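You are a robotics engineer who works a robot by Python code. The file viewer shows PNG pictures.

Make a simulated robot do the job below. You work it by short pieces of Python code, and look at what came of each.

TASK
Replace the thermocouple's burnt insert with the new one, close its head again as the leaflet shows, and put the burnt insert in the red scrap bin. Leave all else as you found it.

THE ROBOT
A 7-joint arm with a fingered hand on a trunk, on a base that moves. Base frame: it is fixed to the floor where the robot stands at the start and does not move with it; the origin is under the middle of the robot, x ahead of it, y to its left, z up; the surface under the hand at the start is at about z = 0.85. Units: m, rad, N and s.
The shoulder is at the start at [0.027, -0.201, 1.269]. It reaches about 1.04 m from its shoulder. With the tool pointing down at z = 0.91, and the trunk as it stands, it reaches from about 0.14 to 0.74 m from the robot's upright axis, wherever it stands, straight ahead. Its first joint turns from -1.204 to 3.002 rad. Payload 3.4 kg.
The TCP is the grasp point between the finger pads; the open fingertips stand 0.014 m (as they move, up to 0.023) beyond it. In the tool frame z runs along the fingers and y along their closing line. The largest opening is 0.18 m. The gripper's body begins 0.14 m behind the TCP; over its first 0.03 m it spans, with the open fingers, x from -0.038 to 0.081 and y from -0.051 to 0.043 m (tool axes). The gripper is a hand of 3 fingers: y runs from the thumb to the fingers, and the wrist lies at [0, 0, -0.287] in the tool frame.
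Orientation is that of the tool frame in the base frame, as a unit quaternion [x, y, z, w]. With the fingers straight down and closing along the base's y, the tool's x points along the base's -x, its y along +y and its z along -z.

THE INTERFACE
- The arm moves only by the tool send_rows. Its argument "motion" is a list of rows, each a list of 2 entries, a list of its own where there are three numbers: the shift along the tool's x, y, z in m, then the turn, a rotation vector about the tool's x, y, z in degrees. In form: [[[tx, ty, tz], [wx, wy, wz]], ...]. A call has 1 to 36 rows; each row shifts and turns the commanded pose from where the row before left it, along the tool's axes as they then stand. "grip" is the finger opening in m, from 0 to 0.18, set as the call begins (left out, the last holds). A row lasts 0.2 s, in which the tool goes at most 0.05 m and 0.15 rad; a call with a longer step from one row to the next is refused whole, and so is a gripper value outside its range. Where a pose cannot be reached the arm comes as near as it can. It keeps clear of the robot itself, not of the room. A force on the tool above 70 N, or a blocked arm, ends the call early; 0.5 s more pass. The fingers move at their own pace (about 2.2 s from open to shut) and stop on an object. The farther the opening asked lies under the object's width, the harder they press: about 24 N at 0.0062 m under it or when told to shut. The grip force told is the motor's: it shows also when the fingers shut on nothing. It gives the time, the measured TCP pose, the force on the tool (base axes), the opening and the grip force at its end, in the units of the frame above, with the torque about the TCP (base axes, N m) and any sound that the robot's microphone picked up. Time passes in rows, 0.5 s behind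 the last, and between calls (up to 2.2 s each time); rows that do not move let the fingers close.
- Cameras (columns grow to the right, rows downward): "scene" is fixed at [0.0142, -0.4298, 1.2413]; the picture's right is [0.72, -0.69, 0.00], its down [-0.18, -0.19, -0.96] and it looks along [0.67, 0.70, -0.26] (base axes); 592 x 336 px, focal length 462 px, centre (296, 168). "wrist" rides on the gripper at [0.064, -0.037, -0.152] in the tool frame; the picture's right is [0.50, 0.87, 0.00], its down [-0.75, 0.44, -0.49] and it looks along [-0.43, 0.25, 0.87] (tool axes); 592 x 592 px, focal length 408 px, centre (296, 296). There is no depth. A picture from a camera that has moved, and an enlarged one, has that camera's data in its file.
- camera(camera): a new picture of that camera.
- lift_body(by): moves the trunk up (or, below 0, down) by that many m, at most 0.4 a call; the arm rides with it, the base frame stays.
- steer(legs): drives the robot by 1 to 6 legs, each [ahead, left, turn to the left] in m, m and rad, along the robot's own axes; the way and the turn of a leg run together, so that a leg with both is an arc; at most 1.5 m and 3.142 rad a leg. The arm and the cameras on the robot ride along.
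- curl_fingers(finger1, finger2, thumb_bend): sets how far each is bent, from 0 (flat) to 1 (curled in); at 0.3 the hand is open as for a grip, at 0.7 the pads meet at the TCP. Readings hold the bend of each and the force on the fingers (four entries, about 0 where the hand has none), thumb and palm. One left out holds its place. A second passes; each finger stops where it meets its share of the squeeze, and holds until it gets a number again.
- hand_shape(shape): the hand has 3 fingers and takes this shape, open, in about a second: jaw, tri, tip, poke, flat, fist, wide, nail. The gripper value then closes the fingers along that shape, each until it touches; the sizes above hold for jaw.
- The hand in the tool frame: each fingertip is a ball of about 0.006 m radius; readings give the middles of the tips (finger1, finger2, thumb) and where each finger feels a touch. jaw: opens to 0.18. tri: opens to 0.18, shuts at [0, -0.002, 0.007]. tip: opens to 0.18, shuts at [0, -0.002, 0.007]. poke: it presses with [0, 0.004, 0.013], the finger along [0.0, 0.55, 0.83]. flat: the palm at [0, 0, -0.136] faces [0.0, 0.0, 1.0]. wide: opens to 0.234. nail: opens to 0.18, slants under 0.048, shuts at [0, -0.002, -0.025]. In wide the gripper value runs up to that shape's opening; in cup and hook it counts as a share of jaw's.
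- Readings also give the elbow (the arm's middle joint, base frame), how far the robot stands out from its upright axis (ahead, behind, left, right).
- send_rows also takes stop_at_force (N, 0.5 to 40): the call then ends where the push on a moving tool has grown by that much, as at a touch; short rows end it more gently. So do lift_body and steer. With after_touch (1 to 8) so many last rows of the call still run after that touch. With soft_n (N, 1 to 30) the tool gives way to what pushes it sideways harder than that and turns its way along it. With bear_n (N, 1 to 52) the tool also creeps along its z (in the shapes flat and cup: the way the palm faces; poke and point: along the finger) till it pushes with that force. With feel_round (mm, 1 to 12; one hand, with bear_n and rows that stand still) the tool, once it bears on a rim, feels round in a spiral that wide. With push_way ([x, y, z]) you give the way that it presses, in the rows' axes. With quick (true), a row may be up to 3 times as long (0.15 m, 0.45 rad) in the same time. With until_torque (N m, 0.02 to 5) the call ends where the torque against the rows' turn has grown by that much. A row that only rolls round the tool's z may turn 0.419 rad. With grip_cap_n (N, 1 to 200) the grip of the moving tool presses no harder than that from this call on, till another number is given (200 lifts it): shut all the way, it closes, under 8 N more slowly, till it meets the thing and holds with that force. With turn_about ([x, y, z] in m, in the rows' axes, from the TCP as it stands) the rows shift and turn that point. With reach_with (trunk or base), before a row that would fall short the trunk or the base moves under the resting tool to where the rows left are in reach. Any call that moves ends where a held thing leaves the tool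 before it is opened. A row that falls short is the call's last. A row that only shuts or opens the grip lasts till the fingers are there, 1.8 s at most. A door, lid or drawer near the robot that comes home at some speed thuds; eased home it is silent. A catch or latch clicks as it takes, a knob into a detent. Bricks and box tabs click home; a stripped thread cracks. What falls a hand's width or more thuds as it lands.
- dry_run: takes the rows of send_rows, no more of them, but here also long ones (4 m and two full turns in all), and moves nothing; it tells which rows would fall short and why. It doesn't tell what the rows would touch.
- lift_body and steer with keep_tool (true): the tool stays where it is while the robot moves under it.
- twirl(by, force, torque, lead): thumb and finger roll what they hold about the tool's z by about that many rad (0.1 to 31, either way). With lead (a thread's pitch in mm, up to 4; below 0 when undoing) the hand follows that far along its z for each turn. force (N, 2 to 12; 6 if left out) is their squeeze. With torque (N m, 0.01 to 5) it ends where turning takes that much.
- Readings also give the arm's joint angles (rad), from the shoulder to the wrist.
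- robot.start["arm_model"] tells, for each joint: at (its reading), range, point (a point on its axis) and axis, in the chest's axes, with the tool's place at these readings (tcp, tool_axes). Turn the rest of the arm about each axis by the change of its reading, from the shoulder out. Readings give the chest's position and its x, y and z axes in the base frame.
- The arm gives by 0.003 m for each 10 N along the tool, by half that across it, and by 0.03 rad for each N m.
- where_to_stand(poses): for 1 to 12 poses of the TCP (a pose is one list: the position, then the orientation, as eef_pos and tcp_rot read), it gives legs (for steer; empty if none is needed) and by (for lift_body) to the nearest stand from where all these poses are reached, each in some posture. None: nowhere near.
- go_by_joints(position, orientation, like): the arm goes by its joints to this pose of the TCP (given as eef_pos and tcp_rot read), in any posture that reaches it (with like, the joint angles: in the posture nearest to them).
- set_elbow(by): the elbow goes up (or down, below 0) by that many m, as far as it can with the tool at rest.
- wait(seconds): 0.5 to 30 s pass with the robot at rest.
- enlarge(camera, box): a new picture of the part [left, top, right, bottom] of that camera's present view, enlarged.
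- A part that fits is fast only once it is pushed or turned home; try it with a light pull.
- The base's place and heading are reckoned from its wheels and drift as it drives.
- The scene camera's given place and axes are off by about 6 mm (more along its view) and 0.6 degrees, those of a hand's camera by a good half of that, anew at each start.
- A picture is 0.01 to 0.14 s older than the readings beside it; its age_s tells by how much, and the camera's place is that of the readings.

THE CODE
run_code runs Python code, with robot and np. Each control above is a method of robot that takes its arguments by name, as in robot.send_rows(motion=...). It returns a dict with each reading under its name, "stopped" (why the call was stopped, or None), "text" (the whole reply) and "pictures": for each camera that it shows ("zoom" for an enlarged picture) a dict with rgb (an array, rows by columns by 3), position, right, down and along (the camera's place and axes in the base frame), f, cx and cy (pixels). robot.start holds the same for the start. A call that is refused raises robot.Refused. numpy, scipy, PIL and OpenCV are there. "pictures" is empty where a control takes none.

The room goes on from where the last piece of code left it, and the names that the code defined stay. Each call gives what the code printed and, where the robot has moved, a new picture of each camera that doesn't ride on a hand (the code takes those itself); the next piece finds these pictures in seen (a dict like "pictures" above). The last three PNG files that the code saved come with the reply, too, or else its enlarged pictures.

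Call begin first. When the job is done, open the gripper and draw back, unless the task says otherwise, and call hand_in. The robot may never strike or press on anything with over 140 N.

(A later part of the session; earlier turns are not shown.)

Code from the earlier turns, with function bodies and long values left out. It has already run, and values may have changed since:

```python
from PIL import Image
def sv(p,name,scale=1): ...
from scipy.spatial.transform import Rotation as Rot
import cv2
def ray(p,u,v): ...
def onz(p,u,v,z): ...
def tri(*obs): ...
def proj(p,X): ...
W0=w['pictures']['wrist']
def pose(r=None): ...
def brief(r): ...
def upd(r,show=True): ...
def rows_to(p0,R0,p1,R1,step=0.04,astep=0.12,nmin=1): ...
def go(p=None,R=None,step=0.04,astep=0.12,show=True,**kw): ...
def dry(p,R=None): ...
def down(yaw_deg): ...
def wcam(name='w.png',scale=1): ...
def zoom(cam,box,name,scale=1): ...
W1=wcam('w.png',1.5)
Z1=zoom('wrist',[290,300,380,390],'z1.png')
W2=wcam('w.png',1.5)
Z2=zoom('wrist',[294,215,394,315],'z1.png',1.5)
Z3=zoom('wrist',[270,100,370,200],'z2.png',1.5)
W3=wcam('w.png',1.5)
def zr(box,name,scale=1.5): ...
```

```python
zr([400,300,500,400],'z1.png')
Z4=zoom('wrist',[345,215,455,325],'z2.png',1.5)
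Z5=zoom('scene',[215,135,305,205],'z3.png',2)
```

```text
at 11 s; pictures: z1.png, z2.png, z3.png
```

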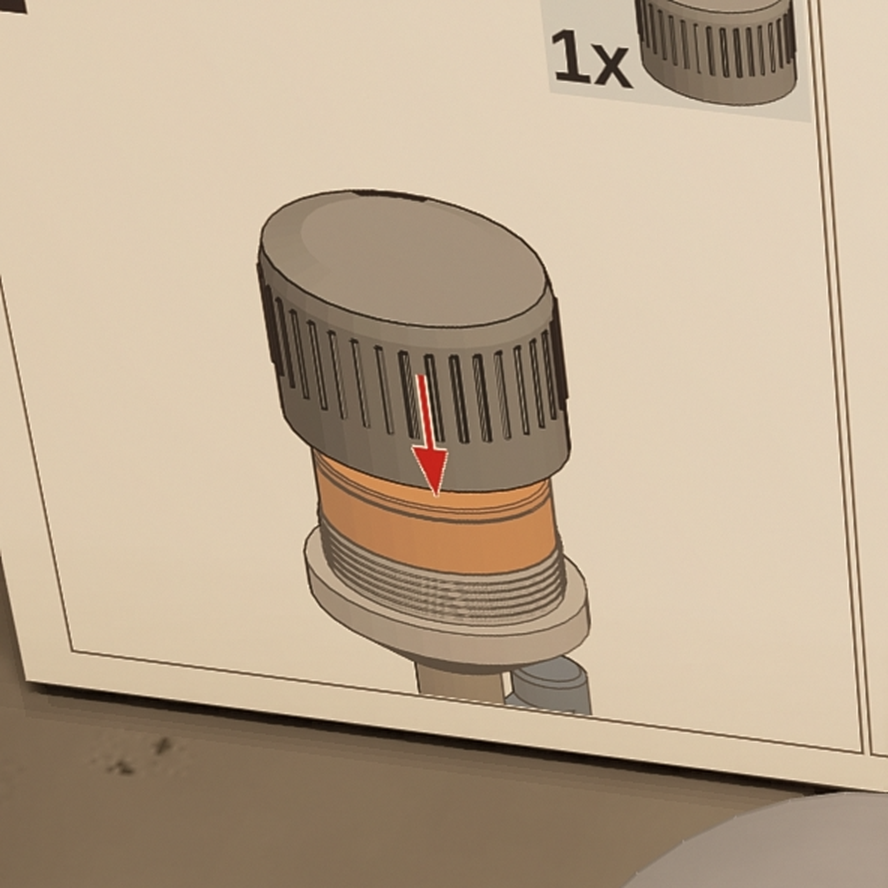

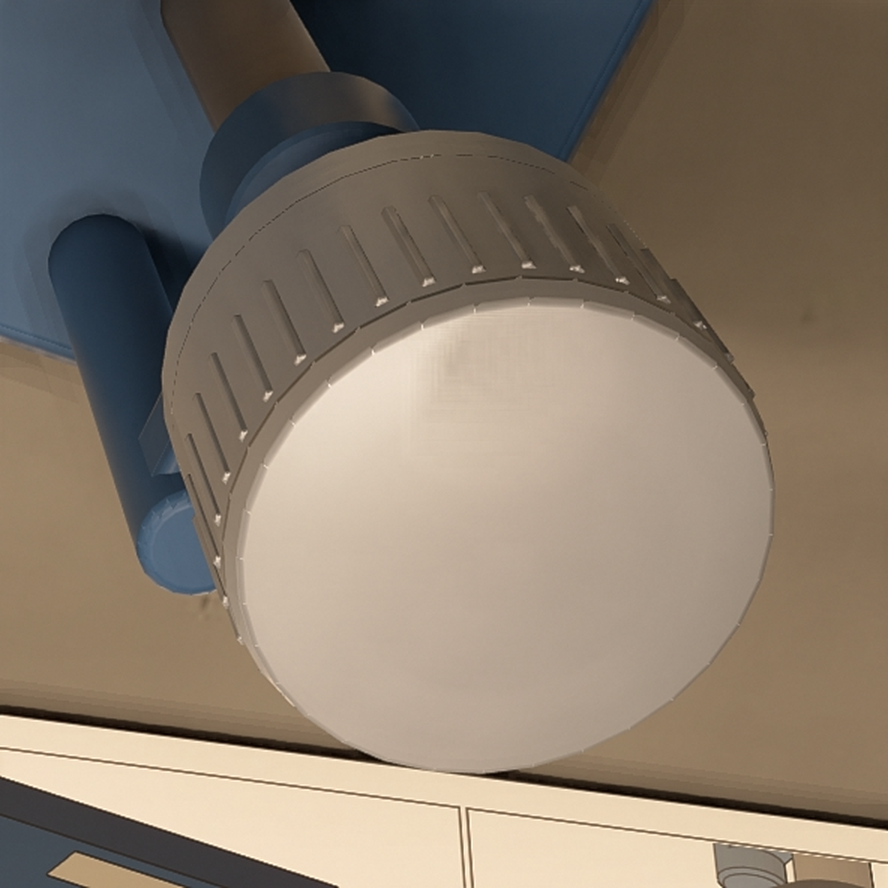

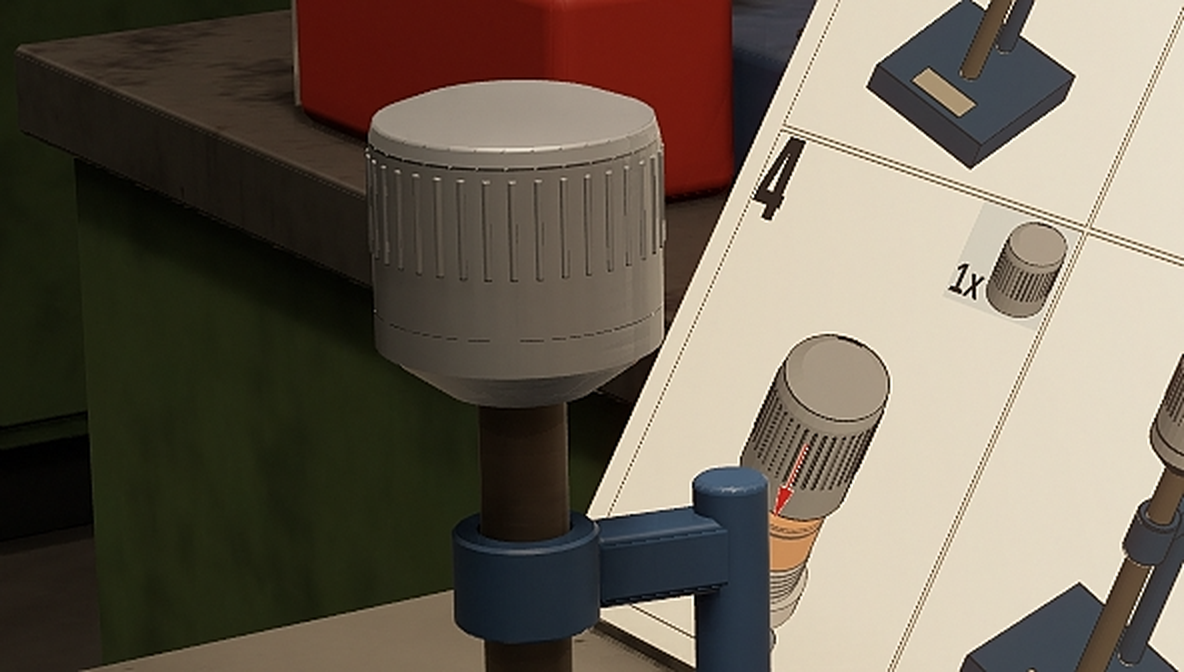

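```python
def grip(wd,n=1,**kw):
    r=upd(robot.send_rows(motion=[[[0,0,0],[0,0,0]]]*n,grip=wd,**kw),False); 
    print('w',r['gripper_width'],'gf',r['grip_force'],'tips',r['fingertips'],'ff',r['finger forces'],'F',r['ft_force'],'T',r['ft_torque'],r['stopped']); return r
ims=[];ims2=[]
for wd in [0.08,0.055,0.036,0.0]:
    grip(wd)
    ims.append(robot.enlarge(camera='scene',box=[150,0,326,100])['pictures']['zoom']['rgb'])
    ims2.append(robot.camera(camera='wrist')['pictures']['wrist']['rgb'])
Image.fromarray(np.vstack([np.hstack(ims[:2]),np.hstack(ims[2:])])).save('a.png')
Image.fromarray(np.vstack([np.hstack(ims2[:2]),np.hstack(ims2[2:])])).save('b.png')
```

```text
w 0.0808 gf 0.0 tips [[0.0398, 0.0228, 0.0073], [-0.0403, 0.0224, 0.0069], [0.0, -0.0464, 0.0068]] ff [0.0, 0.1, 0.0, 0.1, 0.0, 0.0] F [-0.2, -0.7, 0.5] T [-0.01, 0.0, 0.0] None
w 0.0538 gf 0.0 tips [[0.0284, 0.0169, 0.0078], [-0.0283, 0.0172, 0.0067], [0.0002, -0.0342, 0.0078]] ff [0.0, 0.1, 0.0, 0.1, 0.0, 0.0] F [0.3, -0.5, 0.7] T [0.03, 0.01, -0.02] None
w 0.036 gf 0.0 tips [[0.021, 0.0125, 0.0079], [-0.0202, 0.0118, 0.007], [0.0001, -0.0241, 0.0061]] ff [0.0, 0.0, 0.0, 0.0, 0.0, 0.1] F [-0.4, -0.6, 0.1] T [0.0, 0.01, 0.02] None
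w 0.0 gf 24.2 tips [[0.0024, 0.0038, 0.007], [-0.0038, 0.003, 0.0069], [0.0005, -0.0026, 0.0067]] ff [0.0, 0.0, 0.0, 0.0, 0.0, 0.0] F [-0.3, -0.9, -0.6] T [0.0, -0.01, 0.0] None
at 18 s; pictures: scene, a.png, b.png
```

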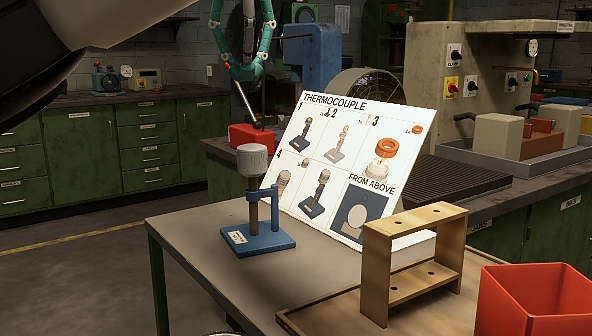

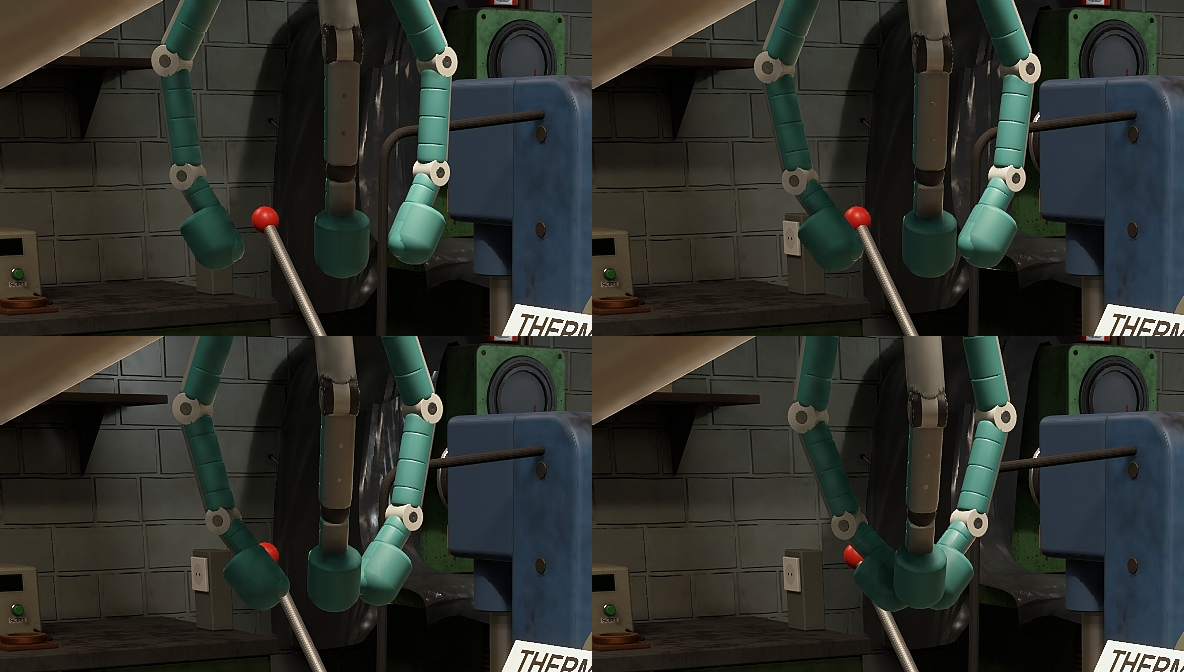

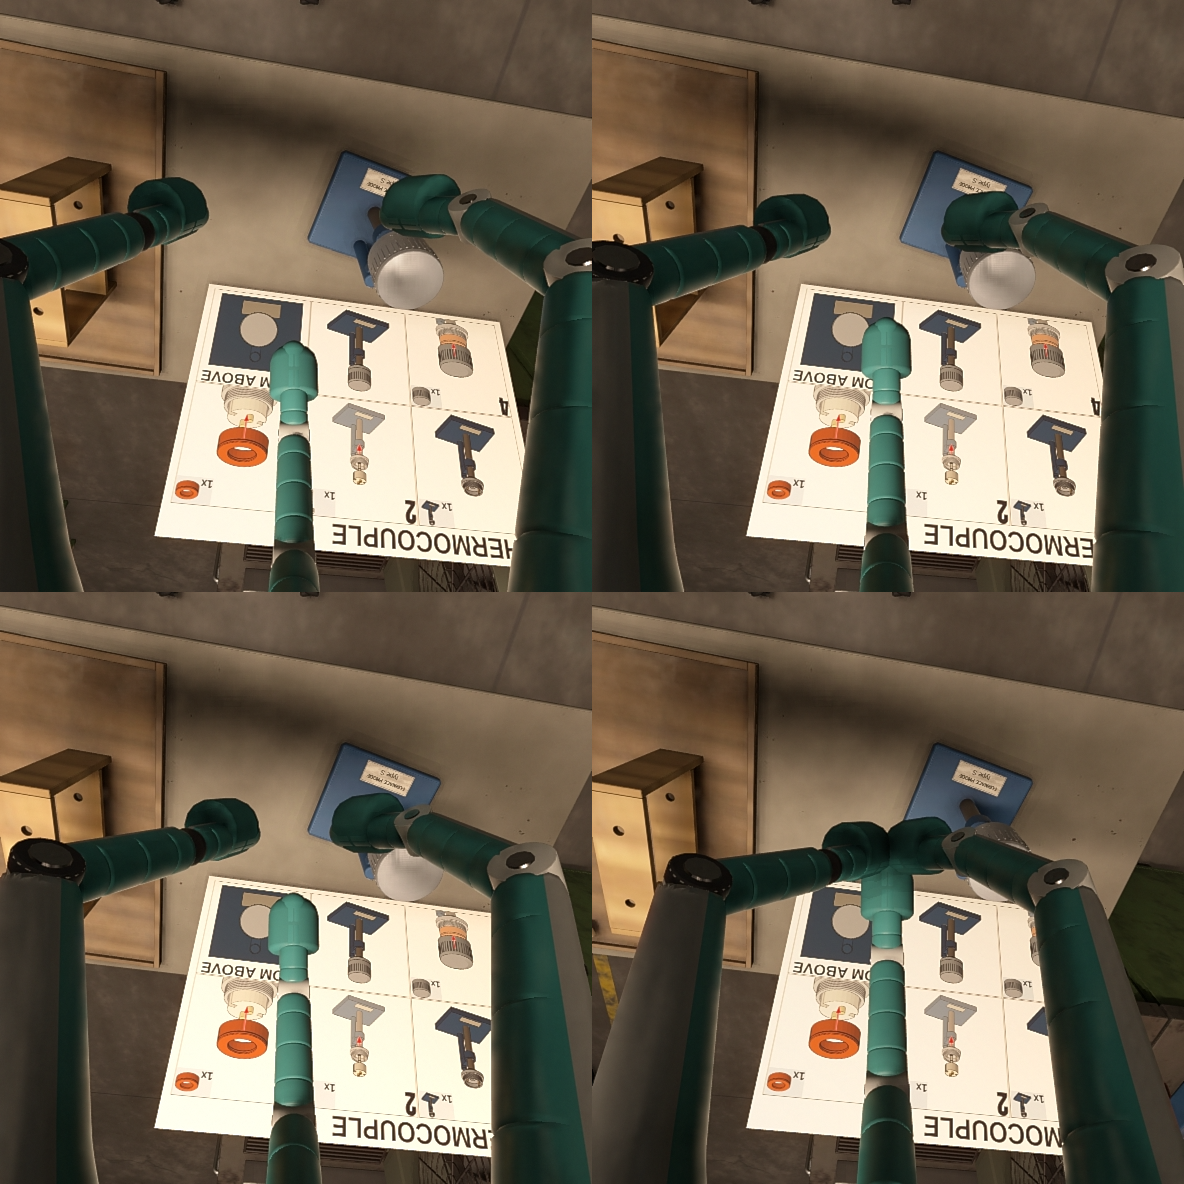

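```python
grip(0.18)
cal=[]
def snap():
    r=robot.camera(camera='wrist'); return r['pictures']['wrist']
for yaw in [-30,-90,-150,-90,30,90]:
    dry([0.545,0.232,1.15],down(yaw))
```

```text
w 0.1794 gf 0.0 tips [[0.0828, 0.0483, 0.0061], [-0.0831, 0.0473, 0.0071], [-0.0004, -0.0977, 0.0072]] ff [0.0, 0.1, 0.0, 0.0, 0.0, 0.0] F [0.1, -0.4, 0.1] T [0.02, -0.04, -0.01] None
every row is in reach
fingertips at the last pose, as now bent (base frame): [[0.496, 0.317, 1.14], [0.64, 0.235, 1.14], [0.495, 0.15, 1.14]]
every row is in reach
fingertips at the last pose, as now bent (base frame): [[0.592, 0.317, 1.14], [0.592, 0.151, 1.14], [0.447, 0.234, 1.14]]
every row is in reach
fingertips at the last pose, as now bent (base frame): [[0.64, 0.234, 1.141], [0.496, 0.151, 1.141], [0.495, 0.318, 1.141]]
every row is in reach
fingertips at the last pose, as now bent (base frame): [[0.592, 0.317, 1.14], [0.592, 0.151, 1.14], [0.447, 0.234, 1.14]]
every row is in reach
fingertips at the last pose, as now bent (base frame): [[0.448, 0.234, 1.14], [0.592, 0.317, 1.141], [0.593, 0.15, 1.14]]
every row is in reach
fingertips at the last pose, as now bent (base frame): [[0.496, 0.151, 1.14], [0.496, 0.317, 1.14], [0.641, 0.234, 1.14]]
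at 19 s; pictures: scene
```

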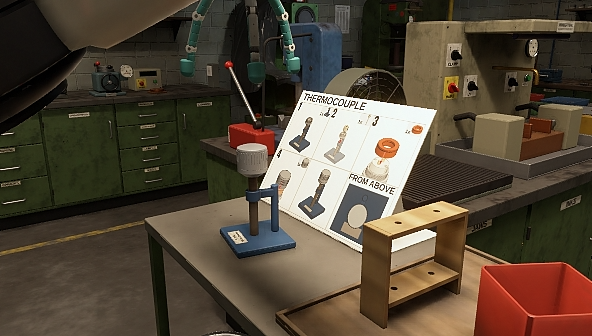

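```python
cal=[];calz=[];calr=[]
for yaw in [-30,-90,-150,-90,-30,30,90,150]:
    r=go([0.545,0.232,1.14],down(yaw),astep=0.14)
    print(r['joint angles'])
    r=upd(robot.wait(seconds=0.5),False)
    p=snap();cal.append(p);calr.append(r)
    u,v=proj(p,[0.545,0.232,1.045])
    calz.append(robot.enlarge(camera='wrist',box=[int(u-70),int(v-70),int(u+70),int(v+70)])['pictures']['zoom'])
Image.fromarray(np.vstack([np.hstack([cv2.resize(c['rgb'],(400,400)) for c in cal[:4]]),np.hstack([cv2.resize(c['rgb'],(400,400)) for c in cal[4:]])])).save('a.png')
Image.fromarray(np.vstack([np.hstack([cv2.resize(c['rgb'],(400,400)) for c in calz[:4]]),np.hstack([cv2.resize(c['rgb'],(400,400)) for c in calz[4:]])])).save('b.png')
```

```text
pos [0.5416, 0.2354, 1.136] rot [0.258, 0.966, 0.0, 0.001] F [0.0, 0.0, -0.1] T [-0.02, 0.01, 0.05] w 0.18 gf 0.0 stopped None
[1.934, -0.195, -1.569, 1.18, 1.899, -1.637, 0.339]
pos [0.5454, 0.231, 1.1401] rot [0.707, 0.707, 0.0, -0.002] F [0.3, 0.9, 0.9] T [0.02, 0.01, -0.01] w 0.18 gf 0.1 stopped None
[2.0, -0.201, -1.653, 1.157, 2.0, -1.585, 1.346]
pos [0.5468, 0.2329, 1.1396] rot [0.966, 0.257, -0.002, 0.0] F [0.8, -0.4, -0.8] T [0.01, -0.01, 0.0] w 0.18 gf 0.2 stopped None
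[2.089, -0.234, -1.789, 1.129, 2.149, -1.501, 2.337]
pos [0.5442, 0.232, 1.1403] rot [0.707, 0.708, 0.002, 0.0] F [-0.2, -1.1, 0.4] T [0.04, -0.05, -0.01] w 0.18 gf 0.1 stopped None
[2.011, -0.199, -1.66, 1.168, 2.007, -1.574, 1.346]
pos [0.5454, 0.2291, 1.1409] rot [0.258, 0.966, 0.0, 0.0] F [-0.3, 0.4, 0.8] T [0.01, 0.02, -0.02] w 0.18 gf 0.0 stopped None
[1.934, -0.188, -1.555, 1.173, 1.895, -1.655, 0.328]
pos [0.5445, 0.2342, 1.1388] rot [-0.258, 0.966, -0.001, 0.0] F [-1.0, 0.0, -0.2] T [0.01, -0.01, 0.04] w 0.18 gf 0.1 stopped None
[1.869, -0.199, -1.48, 1.171, 1.803, -1.709, -0.695]
pos [0.5454, 0.2319, 1.1417] rot [0.71, -0.704, -0.002, 0.003] F [0.1, -0.1, -0.7] T [0.01, -0.02, -0.01] w 0.18 gf 0.0 stopped None
[1.833, -0.197, -1.417, 1.169, 1.749, -1.758, -1.747]
pos [0.5447, 0.2324, 1.1383] rot [0.965, -0.261, 0.001, -0.001] F [0.3, -0.8, -0.2] T [0.01, 0.0, 0.01] w 0.18 gf 0.0 stopped None
[1.784, -0.195, -1.382, 1.197, 1.688, -1.777, -2.763]
at 40 s; pictures: scene, a.png, b.png
```

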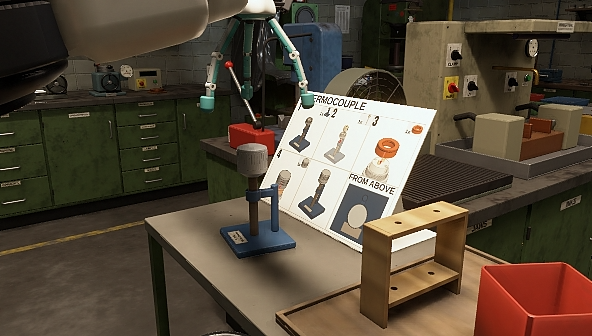

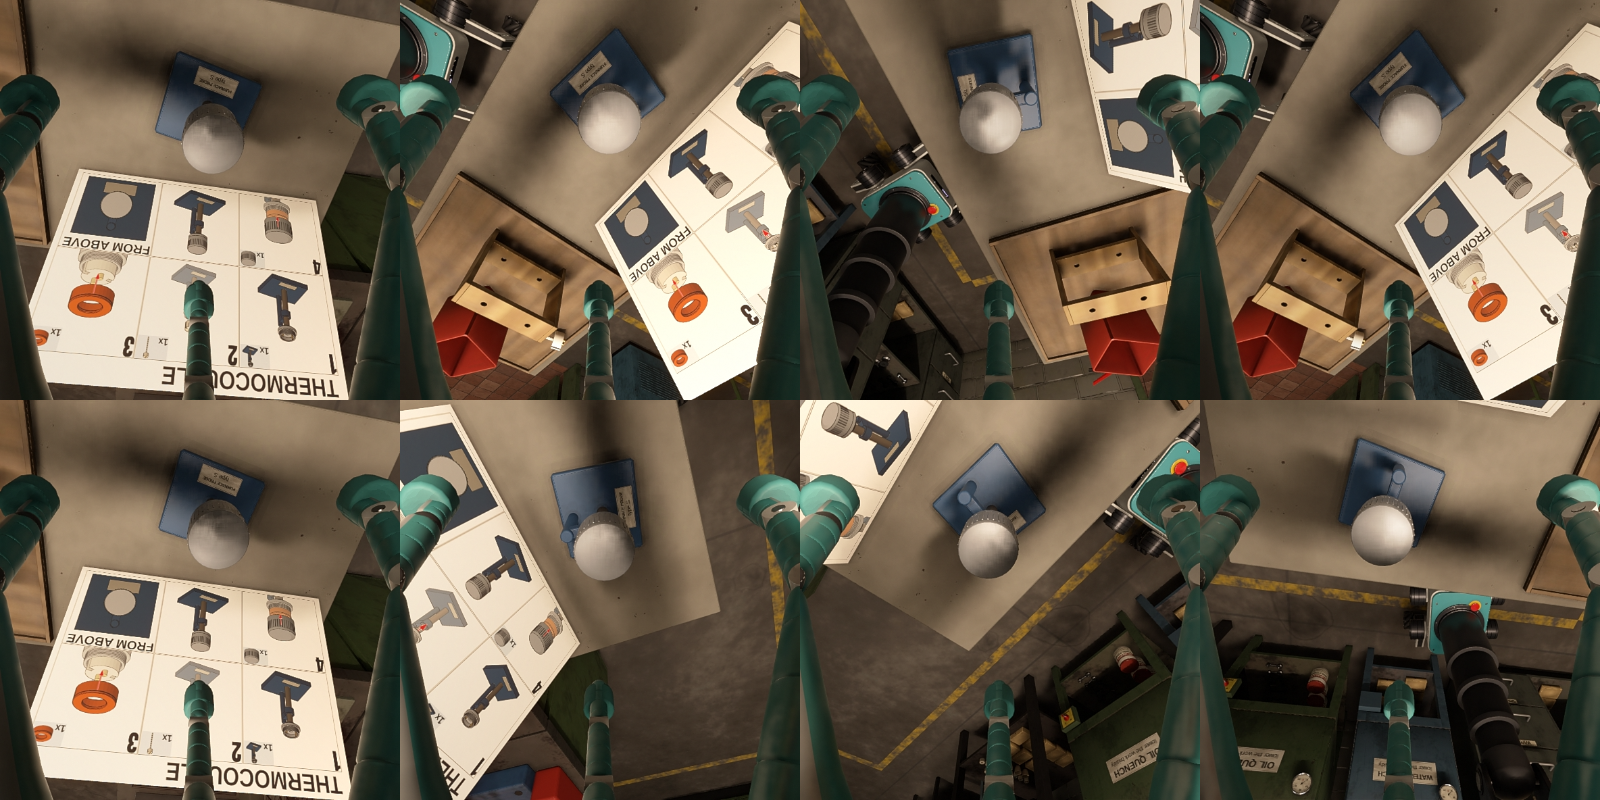

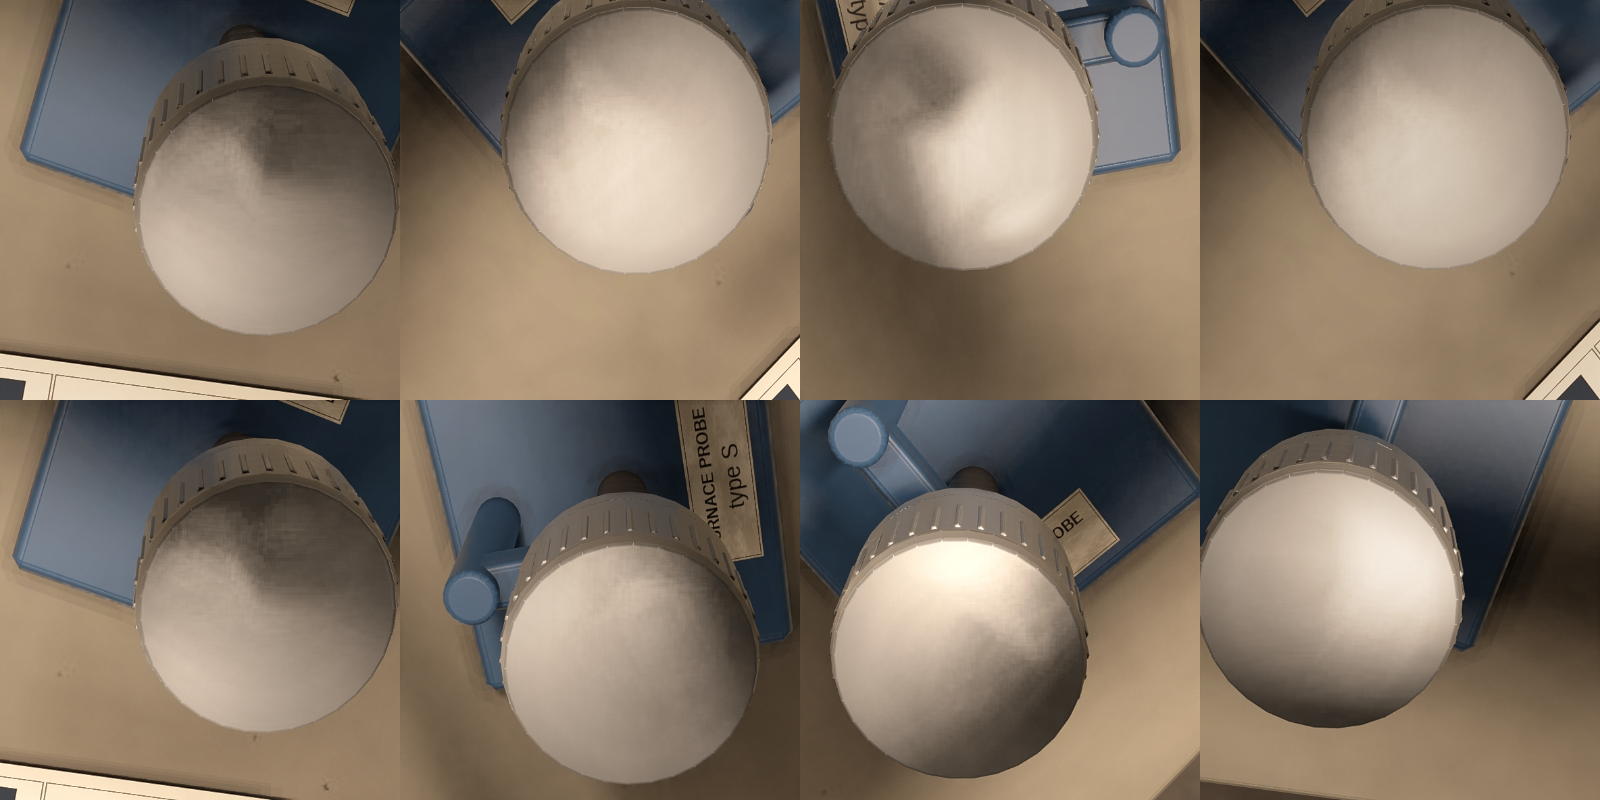

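```python
from scipy.optimize import least_squares
for r in calr: print(r['eef_pos'],r['tcp_rot'],r['robot x, y, heading'],r['chest position'])
def camR(p): 
    M=np.array([p['right'],p['down'],p['along']],float).T
    U,_,Vt=np.linalg.svd(M); return U@Vt
views=[W0,W1,W2,W3]+cal
sift=cv2.SIFT_create(4000,contrastThreshold=0.02)
feats=[]
for p in views:
    g=cv2.cvtColor(p['rgb'],cv2.COLOR_RGB2GRAY); g=cv2.resize(g,None,fx=2,fy=2,interpolation=cv2.INTER_CUBIC)
    k,d=sift.detectAndCompute(g,None); feats.append((np.array([x.pt for x in k])/2+0.125,d))
bf=cv2.BFMatcher()
M=[]
for i in range(len(views)):
    for j in range(i+1,len(views)):
        if np.linalg.norm(np.array(views[i]['position'])-views[j]['position'])<0.03: continue
        ms=bf.knnMatch(feats[i][1],feats[j][1],k=2);c=0
        for a,b in ms:
            if a.distance<0.7*b.distance:
                u=feats[i][0][a.queryIdx];v=feats[j][0][a.trainIdx]
                if np.linalg.norm(u-v)<3: continue
                X,e=tri((views[i],*u),(views[j],*v))
                if e.max()<0.005 and 0.83<X[2]<1.12 and 0.3<X[0]<0.95:
                    M.append((i,j,u,v));c+=1
        if c: print(i,j,c,end=' | ')
print(len(M))
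```

```text
[0.5418, 0.2353, 1.1363] [0.258, 0.966, 0.0, 0.001] [-0.0001, -0.0004, 0.002] [0.011, -0.0022, 1.2682]
[0.5454, 0.2311, 1.1399] [0.707, 0.707, 0.0, -0.002] [-0.0001, -0.0004, 0.002] [0.0122, -0.0009, 1.2676]
[0.5471, 0.2326, 1.1398] [0.966, 0.258, -0.002, 0.0] [-0.0001, -0.0004, 0.002] [0.0118, -0.0007, 1.2705]
[0.5438, 0.2323, 1.1414] [0.707, 0.707, 0.002, 0.0] [-0.0001, -0.0004, 0.002] [0.0113, -0.0011, 1.2666]
[0.5454, 0.229, 1.141] [0.259, 0.966, 0.0, -0.001] [-0.0001, -0.0004, 0.002] [0.0113, -0.0011, 1.2665]
[0.5446, 0.234, 1.1387] [-0.257, 0.966, -0.002, 0.001] [-0.0001, -0.0004, 0.002] [0.0113, 0.0008, 1.2693]
[0.5455, 0.232, 1.1415] [0.71, -0.705, -0.002, 0.003] [-0.0001, -0.0004, 0.002] [0.0116, 0.0006, 1.2679]
[0.5446, 0.2325, 1.1384] [0.965, -0.262, 0.001, -0.001] [-0.0001, -0.0004, 0.002] [0.011, -0.0004, 1.2729]
0 2 3 | 0 3 87 | 0 4 62 | 0 5 82 | 0 6 11 | 0 7 87 | 0 8 68 | 0 9 40 | 0 10 15 | 0 11 1 | 1 2 12 | 1 3 5 | 1 4 1 | 1 6 1 | 1 7 2 | 3 4 370 | 3 5 220 | 3 6 51 | 3 7 189 | 3 8 351 | 3 9 141 | 3 10 37 | 3 11 4 | 4 5 272 | 4 6 69 | 4 7 282 | 4 9 224 | 4 10 65 | 4 11 4 | 5 6 114 | 5 8 242 | 5 9 157 | 5 10 97 | 5 11 7 | 6 7 110 | 6 8 55 | 6 9 75 | 6 10 81 | 6 11 17 | 7 8 265 | 7 9 151 | 7 10 93 | 7 11 3 | 8 9 210 | 8 10 72 | 9 10 113 | 9 11 8 | 10 11 9 | 4635
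at 40 s; pictures: none, as the robot has not moved
```

```python
rng=np.random.default_rng(0)
# cap matches per pair
from collections import defaultdict
D=defaultdict(list)
for m in M: D[(m[0],m[1])].append(m)
MM=[]
for k,v in D.items():
    idx=rng.permutation(len(v))[:60]; MM+=[v[i] for i in idx]
I=np.array([m[0] for m in MM]);J=np.array([m[1] for m in MM]);U=np.array([m[2] for m in MM]);V=np.array([m[3] for m in MM])
Rs=np.array([camR(p) for p in views]);Ps=np.array([p['position'] for p in views],float)
nv=len(views);f0=407.6
def cams(x,per):
    dR=Rot.from_rotvec(x[3:6]).as_matrix()
    R=Rs@dR; P=Ps+Rs@x[:3]
    if per:
        y=x[7:].reshape(nv,6); P=P+y[:,:3]; R=Rot.from_rotvec(y[:,3:]).as_matrix()@R
    return R,P
def res(x,per):
    R,P=cams(x,per); f=f0*(1+x[6])
    def dirs(idx,uv):
        d=np.c_[(uv-296)/f,np.ones(len(uv))]; d/=np.linalg.norm(d,axis=1,keepdims=True); return np.einsum('nij,nj->ni',R[idx],d)
    a=dirs(I,U);b=dirs(J,V);t=P[J]-P[I];t/=np.linalg.norm(t,axis=1,keepdims=True)
    n1=np.cross(t,a);n2=np.cross(t,b)
    e=np.einsum('ni,ni->n',n1,b)/np.sqrt((n1**2).sum(1)+(n2**2).sum(1))*f/0.3
    pr=[x[:3]/0.003,x[3:6]/0.006,[x[6]/0.003]]
    if per:
        y=x[7:].reshape(nv,6); pr+=[(y[:,:3]/0.0007).ravel(),(y[:,3:]/0.002).ravel()]
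    return e,np.concatenate(pr)
def F(x,per):
    e,pr=res(x,per); e=np.sign(e)*np.sqrt(np.log1p(e**2))
    return np.r_[e*0.5,pr]
s=least_squares(F,np.zeros(7),args=(False,),x_scale=0.001);print(s.x,np.median(abs(res(s.x,False)[0]))*0.3)
s2=least_squares(F,np.r_[s.x,np.zeros(6*nv)],args=(True,),x_scale=0.001);print(s2.x[:7],np.median(abs(res(s2.x,True)[0]))*0.3)
print(s2.x[7:].reshape(nv,6)*1000)
```

```text
[-0.0007 -0.0006 -0.0029 -0.0008  0.0063 -0.0005 -0.0045] 0.36409326510444856
[ 0.0001 -0.0019 -0.0011 -0.0004  0.0044 -0.0006 -0.0005] 0.12601873185193888
[[-0.1331 -0.0869  0.1458  0.1157 -0.0866 -0.2113]
 [ 0.0606  0.076   0.1577  0.5147 -0.8313  0.2554]
 [-0.0092 -0.0655 -0.1605 -0.4543  0.3965 -0.2166]
 [ 0.1393  0.4287  0.1998 -1.1131 -0.4972  2.5498]
 [-0.5759  0.0403  0.2906  1.2937  1.2888 -1.2368]
 [ 0.0802 -0.0293 -0.0075 -0.8139 -0.6354 -0.7353]
 [ 0.107  -0.101   0.0067  0.637  -0.3626 -0.2934]
 [ 0.2371 -0.4061 -0.1655 -0.4345 -0.4558 -0.5901]
 [-0.1248 -0.0894 -0.1923  0.6489  0.5719 -0.1511]
 [ 0.2123 -0.1904  0.319  -0.3246 -0.4285  0.2173]
 [-0.088   0.1038 -0.4626  0.2492  0.2274  0.3733]
 [ 0.0947  0.3197 -0.1309  0.4016 -0.3185  0.3468]]
at 40 s; pictures: none, as the robot has not moved
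```

```python
CX=s2.x[:7].copy()
def fix(p):
    if p.get('fixed'): return p
    R=camR(p); q=dict(p); q['position']=np.array(p['position'])+R@CX[:3]
    R2=R@Rot.from_rotvec(CX[3:6]).as_matrix()
    q['right'],q['down'],q['along']=R2[:,0],R2[:,1],R2[:,2]; q['fixed']=True
    return q
def projN(p,X):
    d=X-np.array(p['position']);z=d@np.array(p['along'])
    return np.stack([p['cx']+p['f']*(d@np.array(p['right']))/z,p['cy']+p['f']*(d@np.array(p['down']))/z],-1)
def ortho(p,c,half=0.04,n=400,grid=0.01,circles=()):
    # image up = +x, image left = +y
    t=np.linspace(half,-half,n)
    X=np.stack(np.broadcast_arrays(c[0]+t[:,None],c[1]+t[None,:],c[2]+0*t[None,:]),-1)
    uv=(projN(p,X)-0.5).astype(np.float32)
    im=cv2.remap(p['rgb'],uv[...,0],uv[...,1],cv2.INTER_CUBIC).copy()
    s=(n-1)/(2*half)
    if grid:
        k=int(half/grid)
        for i in range(-k,k+1):
            for j in range(-k,k+1):
                cv2.drawMarker(im,(int(round((n-1)/2+i*grid*s)),int(round((n-1)/2+j*grid*s))),(0,255,255) if (i or j) else (255,0,255),cv2.MARKER_CROSS,5 if (i or j) else 11,1)
    for r_ in circles: cv2.circle(im,(int((n-1)/2*16),int((n-1)/2*16)),int(r_*s*16),(0,255,0),1,cv2.LINE_AA,4)
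    return im
def tile(ims,cols,name):
    ims=list(ims)
    while len(ims)%cols: ims.append(np.zeros_like(ims[0]))
    Image.fromarray(np.vstack([np.hstack(ims[i:i+cols]) for i in range(0,len(ims),cols)])).save(name)
cz=[fix(p) for p in calz]
# centres of the top disc read from the tile
cs=[(267,210),(236,139),(162,137),(235,136),(266,206),(231,262),(157,259),(128,200)]
X,e=tri(*[(p,u*592/400,v*592/400) for p,(u,v) in zip(cz,cs)]);print(X,e)
tile([ortho(p,X,0.035,400,circles=[0.027]) for p in cz],4,'a.png')
```

```text
[0.5458 0.2478 1.0386] [0.0011 0.0006 0.0002 0.001  0.0004 0.0004 0.0005 0.0009]
at 40 s; pictures: a.png
```

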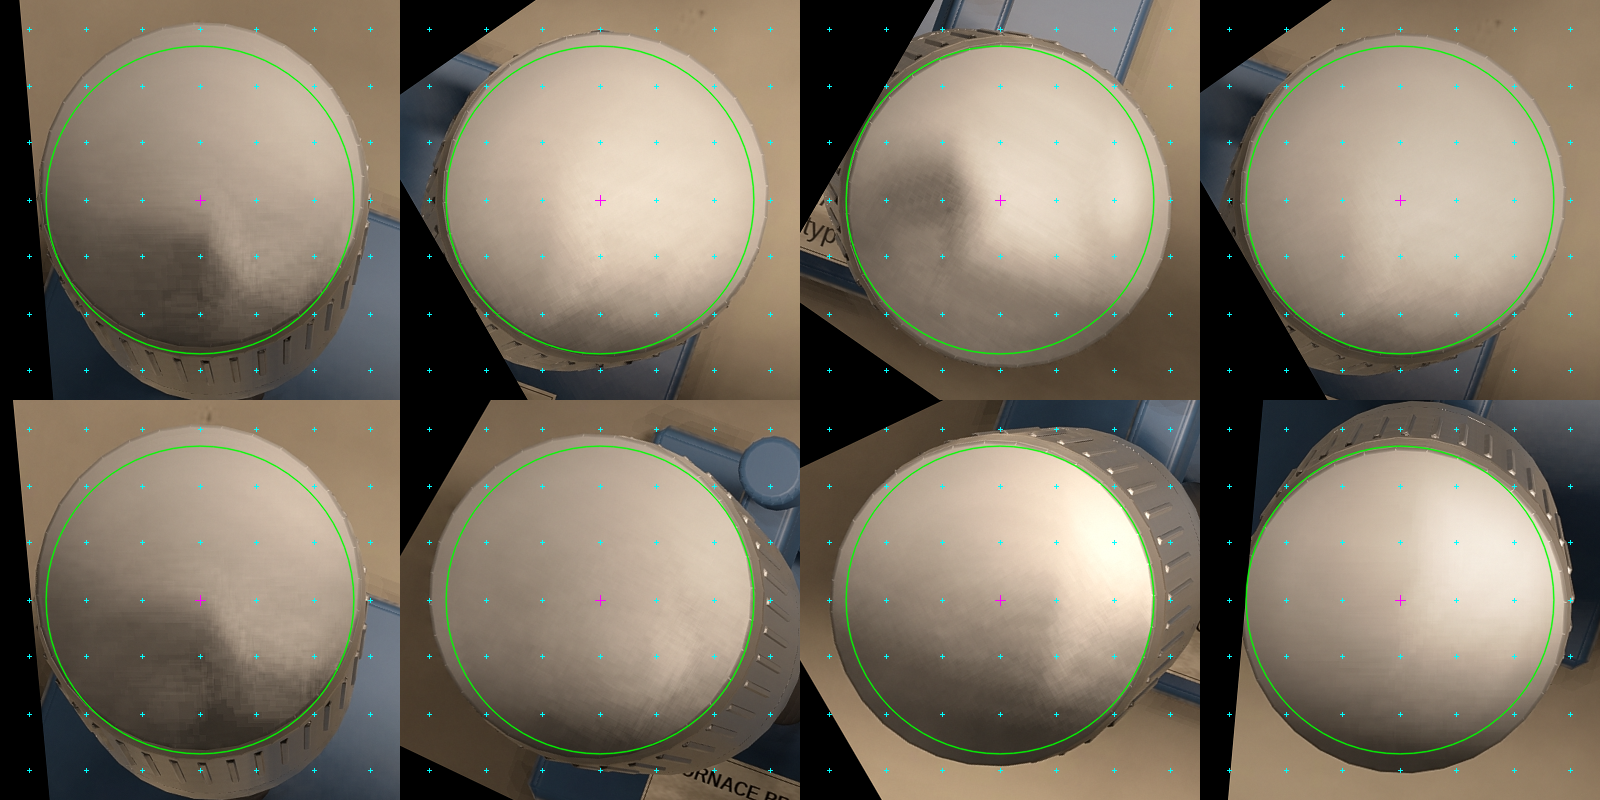

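```python
X=np.array([0.5462,0.2475,1.045])
tile([ortho(p,X,0.035,400,circles=[0.0275]) for p in cz],4,'a.png')
S=robot.enlarge(camera='scene',box=[215,135,305,205])['pictures']['zoom']
def zon(p,u,v,xy):
    o,d=ray(p,u,v); t=((np.array(xy)-o[:2])@d[:2])/(d[:2]@d[:2]); return o+t*d
print(zon(Z5,516/2,117/2,X[:2]),zon(Z5,376/2,312/2,X[:2]),zon(Z5,663/2,308/2,X[:2]),zon(Z5,376/2,345/2,X[:2]),zon(Z5,370/2,135/2,X[:2]))
```

```text
[0.5469 0.247  1.0483] [0.5236 0.2641 1.0093] [0.5686 0.2287 1.0086] [0.5235 0.2642 1.0024] [0.5237 0.264  1.0455]
at 40 s; pictures: a.png
```

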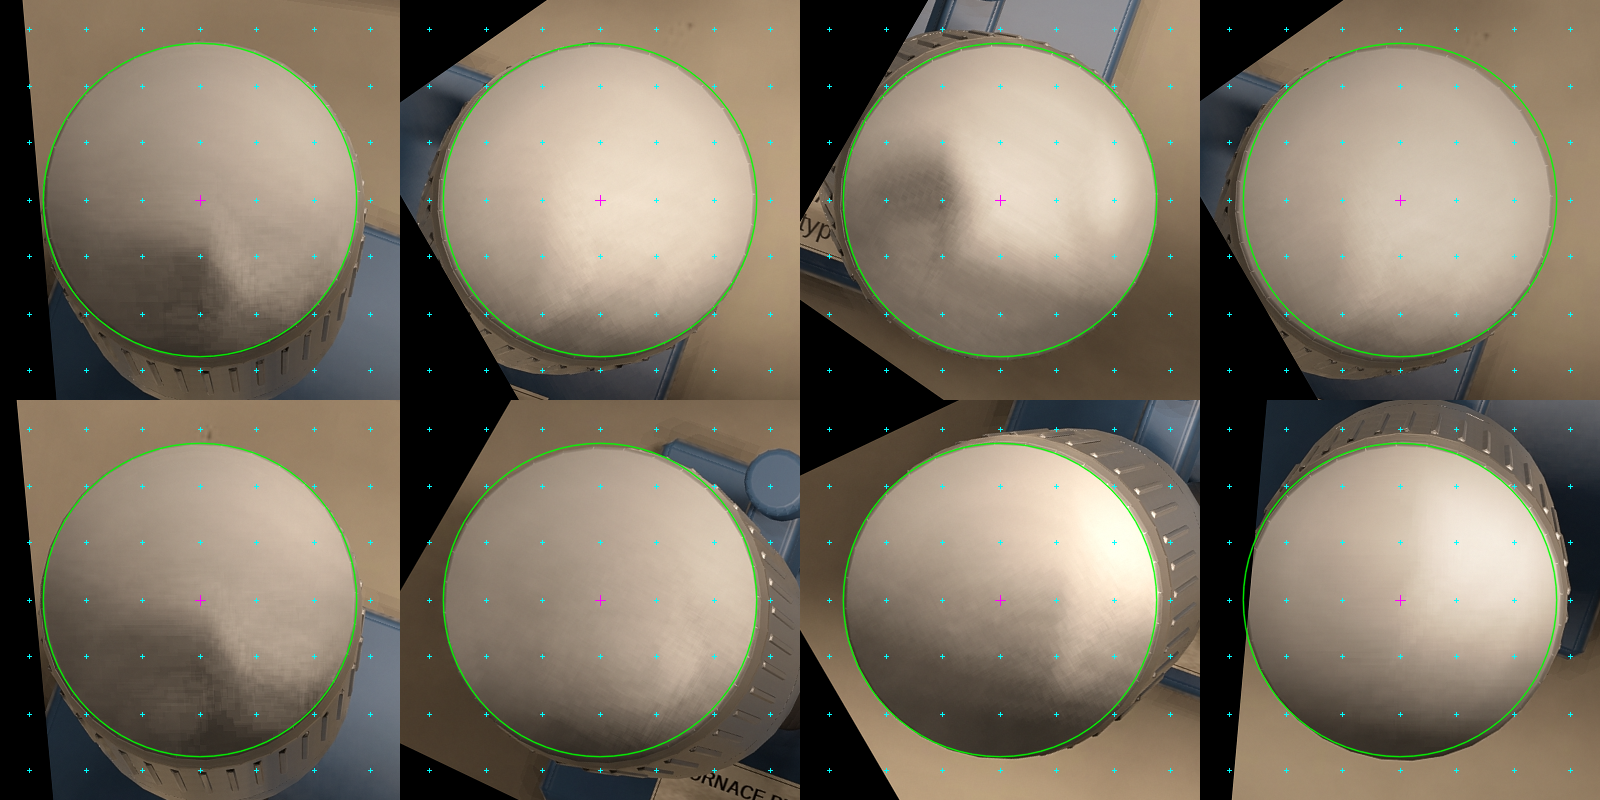

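```python
AX=np.array([0.5461,0.2476])
def goto(p,R=None,tol=0.0006,n=3,**kw):
    R=pose()[1] if R is None else R
    r=go(p,R,show=False,**kw)
    for i in range(n):
        if r['stopped']: break
        p0,R0=pose()
        if np.linalg.norm(p0-p)<tol and (R0.inv()*R).magnitude()<0.005: break
        r=go(p,R,show=False,**kw)
    brief(r); return r
r=go([*AX,1.13],down(0),astep=0.14,grip=0.09)
r=goto([*AX,1.10],down(-150),astep=0.14)
print(r['text'])
r=goto([*AX,1.036],down(-150),step=0.015,stop_at_force=5)
Wc=wcam('w.png')
zoom('scene',[190,100,320,270],'z1.png',2);
```

```text
pos [0.5468, 0.246, 1.1314] rot [-0.004, 1.0, 0.0, 0.003] F [-0.4, 0.8, 0.5] T [-0.01, 0.0, -0.01] w 0.0909 gf 0.1 stopped None
pos [0.5463, 0.2472, 1.0988] rot [0.966, 0.257, -0.004, -0.002] F [0.4, 0.1, 0.7] T [-0.01, 0.01, -0.03] w 0.0909 gf 0.0 stopped None
clock: 49.7
eef_pos: [0.5463, 0.2472, 1.0988]
tcp_rot: [0.966, 0.257, -0.004, -0.002]
ft_force: [0.4, 0.1, 0.7]
ft_torque: [-0.01, 0.01, -0.03]
gripper_width: 0.0909
grip_force: 0.0
shape: jaw
bend: [0.5, 0.5, 0.5]
finger forces: [0.1, 0.1, 0.1, 0.0, 0.1, 0.0]
fingertips: [[0.0451, 0.0261, 0.0075], [-0.0453, 0.0258, 0.0069], [0.0004, -0.0522, 0.0071]]
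joint angles: [1.948, -0.246, -1.714, 1.136, 1.984, -1.517, 2.395]
elbow: [0.3722, -0.0757, 1.3985]
joints allow a turn about the tool's z of: [0.873, -5.411]
trunk travel left (down, up): [-0.379, 0.163]
robot x, y, heading: [-0.0001, -0.0004, 0.002]
stands out: [0.631, 0.256, 0.336, 0.273]
chest position: [0.0121, 0.0007, 1.2733]
chest axes: [[0.9997, 0.0, -0.0252], [0.0, 1.0, 0.0003], [0.0252, -0.0003, 0.9997]]
pos [0.5466, 0.246, 1.0375] rot [0.966, 0.257, 0.0, -0.002] F [-0.1, -0.5, 1.1] T [0.05, -0.01, 0.01] w 0.0909 gf 0.1 stopped None
at 55 s; pictures: scene, w.png, z1.png
```

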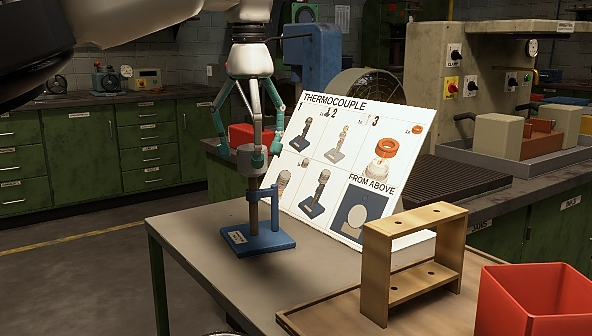

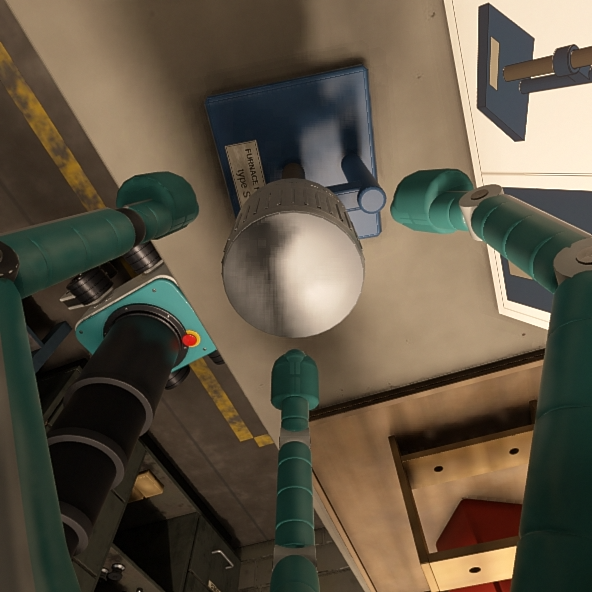

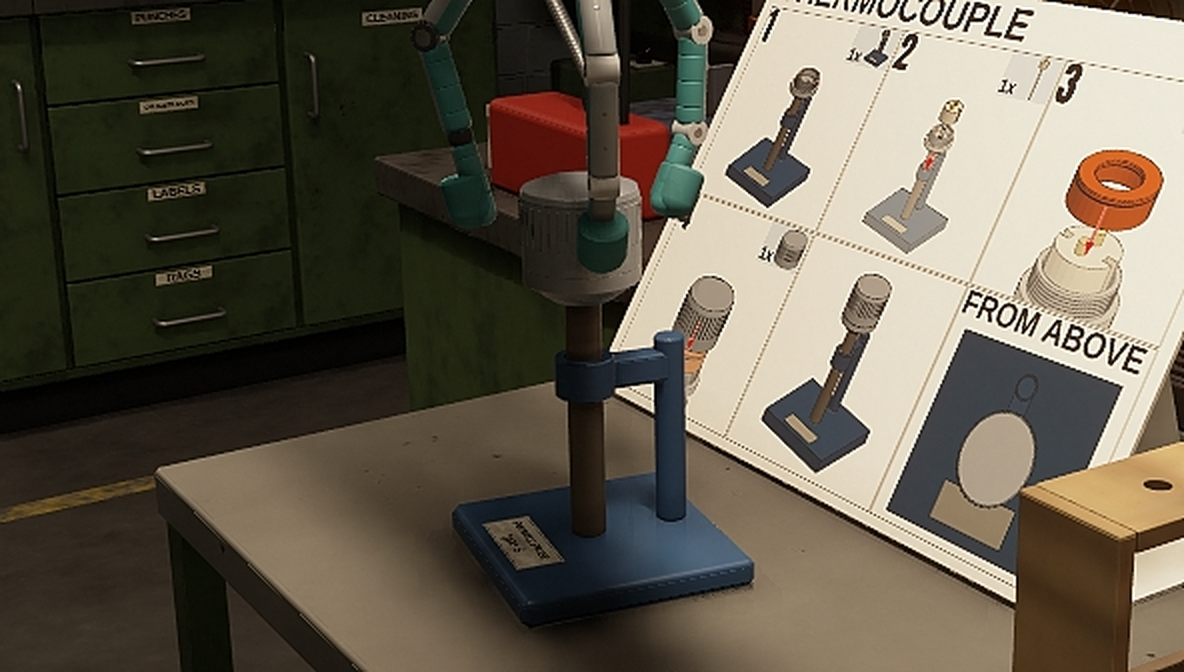

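```python
for i in range(3): upd(robot.wait(seconds=1.0))
def rel(d,**kw):
    p0,R0=pose(); return upd(robot.send_rows(motion=[[R0.inv().apply(d).tolist(),[0,0,0]]],**kw))
rel([0,0,0])
rel([0,0.001,0])
upd(robot.wait(seconds=1.0))
rel([0,0,-0.001])
upd(robot.wait(seconds=1.0));
```

```text
pos [0.5465, 0.2463, 1.0376] rot [0.966, 0.257, 0.0, -0.002] F [-0.6, 0.1, -0.8] T [0.0, 0.02, 0.03] w 0.0909 gf 0.0 stopped None
pos [0.5464, 0.2463, 1.0376] rot [0.966, 0.257, 0.0, -0.002] F [0.4, 0.4, 0.2] T [0.03, -0.01, -0.04] w 0.0909 gf 0.2 stopped None
pos [0.5464, 0.2463, 1.0377] rot [0.966, 0.257, 0.0, -0.002] F [0.1, 0.9, 0.0] T [-0.01, 0.0, -0.01] w 0.0909 gf 0.0 stopped None
pos [0.5464, 0.2463, 1.0376] rot [0.966, 0.257, 0.0, -0.002] F [0.2, 0.2, -0.1] T [-0.05, 0.0, -0.02] w 0.0909 gf 0.0 stopped None
pos [0.5465, 0.247, 1.0364] rot [0.966, 0.257, 0.0, -0.002] F [-0.6, -0.6, -0.4] T [0.02, -0.02, 0.01] w 0.0909 gf 0.0 stopped None
pos [0.5464, 0.2471, 1.0364] rot [0.966, 0.257, 0.0, -0.002] F [-0.5, -0.3, -0.7] T [-0.01, 0.02, 0.01] w 0.0909 gf 0.1 stopped None
pos [0.5456, 0.2473, 1.0362] rot [0.966, 0.257, 0.0, -0.002] F [-0.1, 0.1, -0.6] T [0.02, 0.0, -0.01] w 0.0909 gf 0.0 stopped None
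pos [0.5456, 0.247, 1.0362] rot [0.966, 0.257, 0.0, -0.002] F [-0.1, -0.4, 0.0] T [-0.05, 0.01, 0.0] w 0.0909 gf 0.0 stopped None
at 61 s; pictures: scene
```

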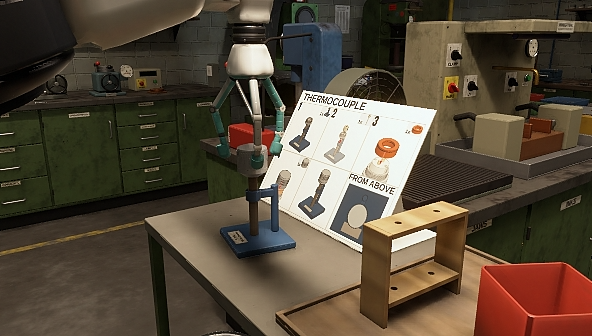

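```python
r=grip(0.045,n=3)
r=grip(0.0,n=3)
print(r['text'])
S_before=robot.enlarge(camera='scene',box=[190,130,320,270])['pictures']['zoom']
def roll(deg,n,dz=0,**kw):
    # deg>0: counter-clockwise seen from above (undoing); dz>0: up
    r=upd(robot.send_rows(motion=[[[0,0,-dz/n],[0,0,-deg/n]]]*n,**kw),False)
    print('yaw %.1f'%yaw(),end=' ');brief(r); return r
def yaw():
    x=pose()[1].apply([-1,0,0]); return np.degrees(np.arctan2(x[1],x[0]))
for i in range(4):
    roll(4,2)
S_after=robot.enlarge(camera='scene',box=[190,130,320,270])['pictures']['zoom']
tile([S_before['rgb'],S_after['rgb']],2,'a.png')
wcam('w.png');
```

```text
w 0.054 gf 23.7 tips [[0.0275, 0.0175, 0.0068], [-0.0266, 0.0163, 0.0072], [0.0003, -0.0315, 0.0062]] ff [21.3, 20.7, 0.0, 0.1, 24.0, 0.1] F [-0.2, 1.8, 1.1] T [-0.02, -0.03, 0.05] None
w 0.054 gf 24.1 tips [[0.0275, 0.0175, 0.0068], [-0.0266, 0.0163, 0.0072], [0.0003, -0.0315, 0.0062]] ff [21.3, 20.8, 0.0, 0.1, 24.1, 0.0] F [-1.4, 1.1, 0.1] T [-0.01, -0.03, -0.02] None
clock: 63.2
eef_pos: [0.546, 0.2477, 1.0358]
tcp_rot: [0.966, 0.257, 0.0, -0.001]
ft_force: [-1.4, 1.1, 0.1]
mean force: [-1.39, 1.31, 0.24]
ft_torque: [-0.01, -0.03, -0.02]
gripper_width: 0.054
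grip_force: 24.1
shape: jaw
bend: [0.58, 0.59, 0.58]
finger forces: [21.3, 20.8, 0.0, 0.1, 24.1, 0.0]
fingertips: [[0.0275, 0.0175, 0.0068], [-0.0266, 0.0163, 0.0072], [0.0003, -0.0315, 0.0062]]
touch: [[0.0252, 0.0152, 0.0072], [-0.0255, 0.0149, 0.0061], [-0.0004, -0.0278, 0.0052]]
joint angles: [1.876, -0.236, -1.789, 1.206, 1.932, -1.412, 2.433]
elbow: [0.3802, -0.0795, 1.3703]
joints allow a turn about the tool's z of: [0.698, -5.411]
trunk travel left (down, up): [-0.379, 0.163]
robot x, y, heading: [-0.0001, -0.0004, 0.002]
stands out: [0.623, 0.256, 0.336, 0.272]
chest position: [0.0112, -0.0004, 1.2726]
chest axes: [[0.9997, 0.0, -0.0257], [0.0, 1.0, -0.0001], [0.0257, 0.0001, 0.9997]]
yaw -146.9 pos [0.5467, 0.2475, 1.035] rot [0.959, 0.285, -0.001, 0.001] F [2.0, 1.7, 0.1] T [-0.01, -0.02, -0.25] w 0.0543 gf 24.1 stopped None
yaw -142.9 pos [0.5468, 0.2473, 1.0349] rot [0.948, 0.318, -0.001, 0.001] F [-0.4, 2.1, 0.1] T [-0.04, -0.02, -0.26] w 0.0544 gf 24.3 stopped None
yaw -139.1 pos [0.5466, 0.247, 1.035] rot [0.937, 0.349, -0.002, 0.002] F [0.1, -0.7, -0.7] T [-0.03, -0.04, -0.26] w 0.0542 gf 23.9 stopped None
yaw -134.7 pos [0.5469, 0.2474, 1.0338] rot [0.923, 0.385, -0.001, 0.0] F [-0.2, 0.5, 0.7] T [0.02, -0.03, -0.18] w 0.0542 gf 23.1 stopped None
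at 67 s; pictures: scene, a.png, w.png
```

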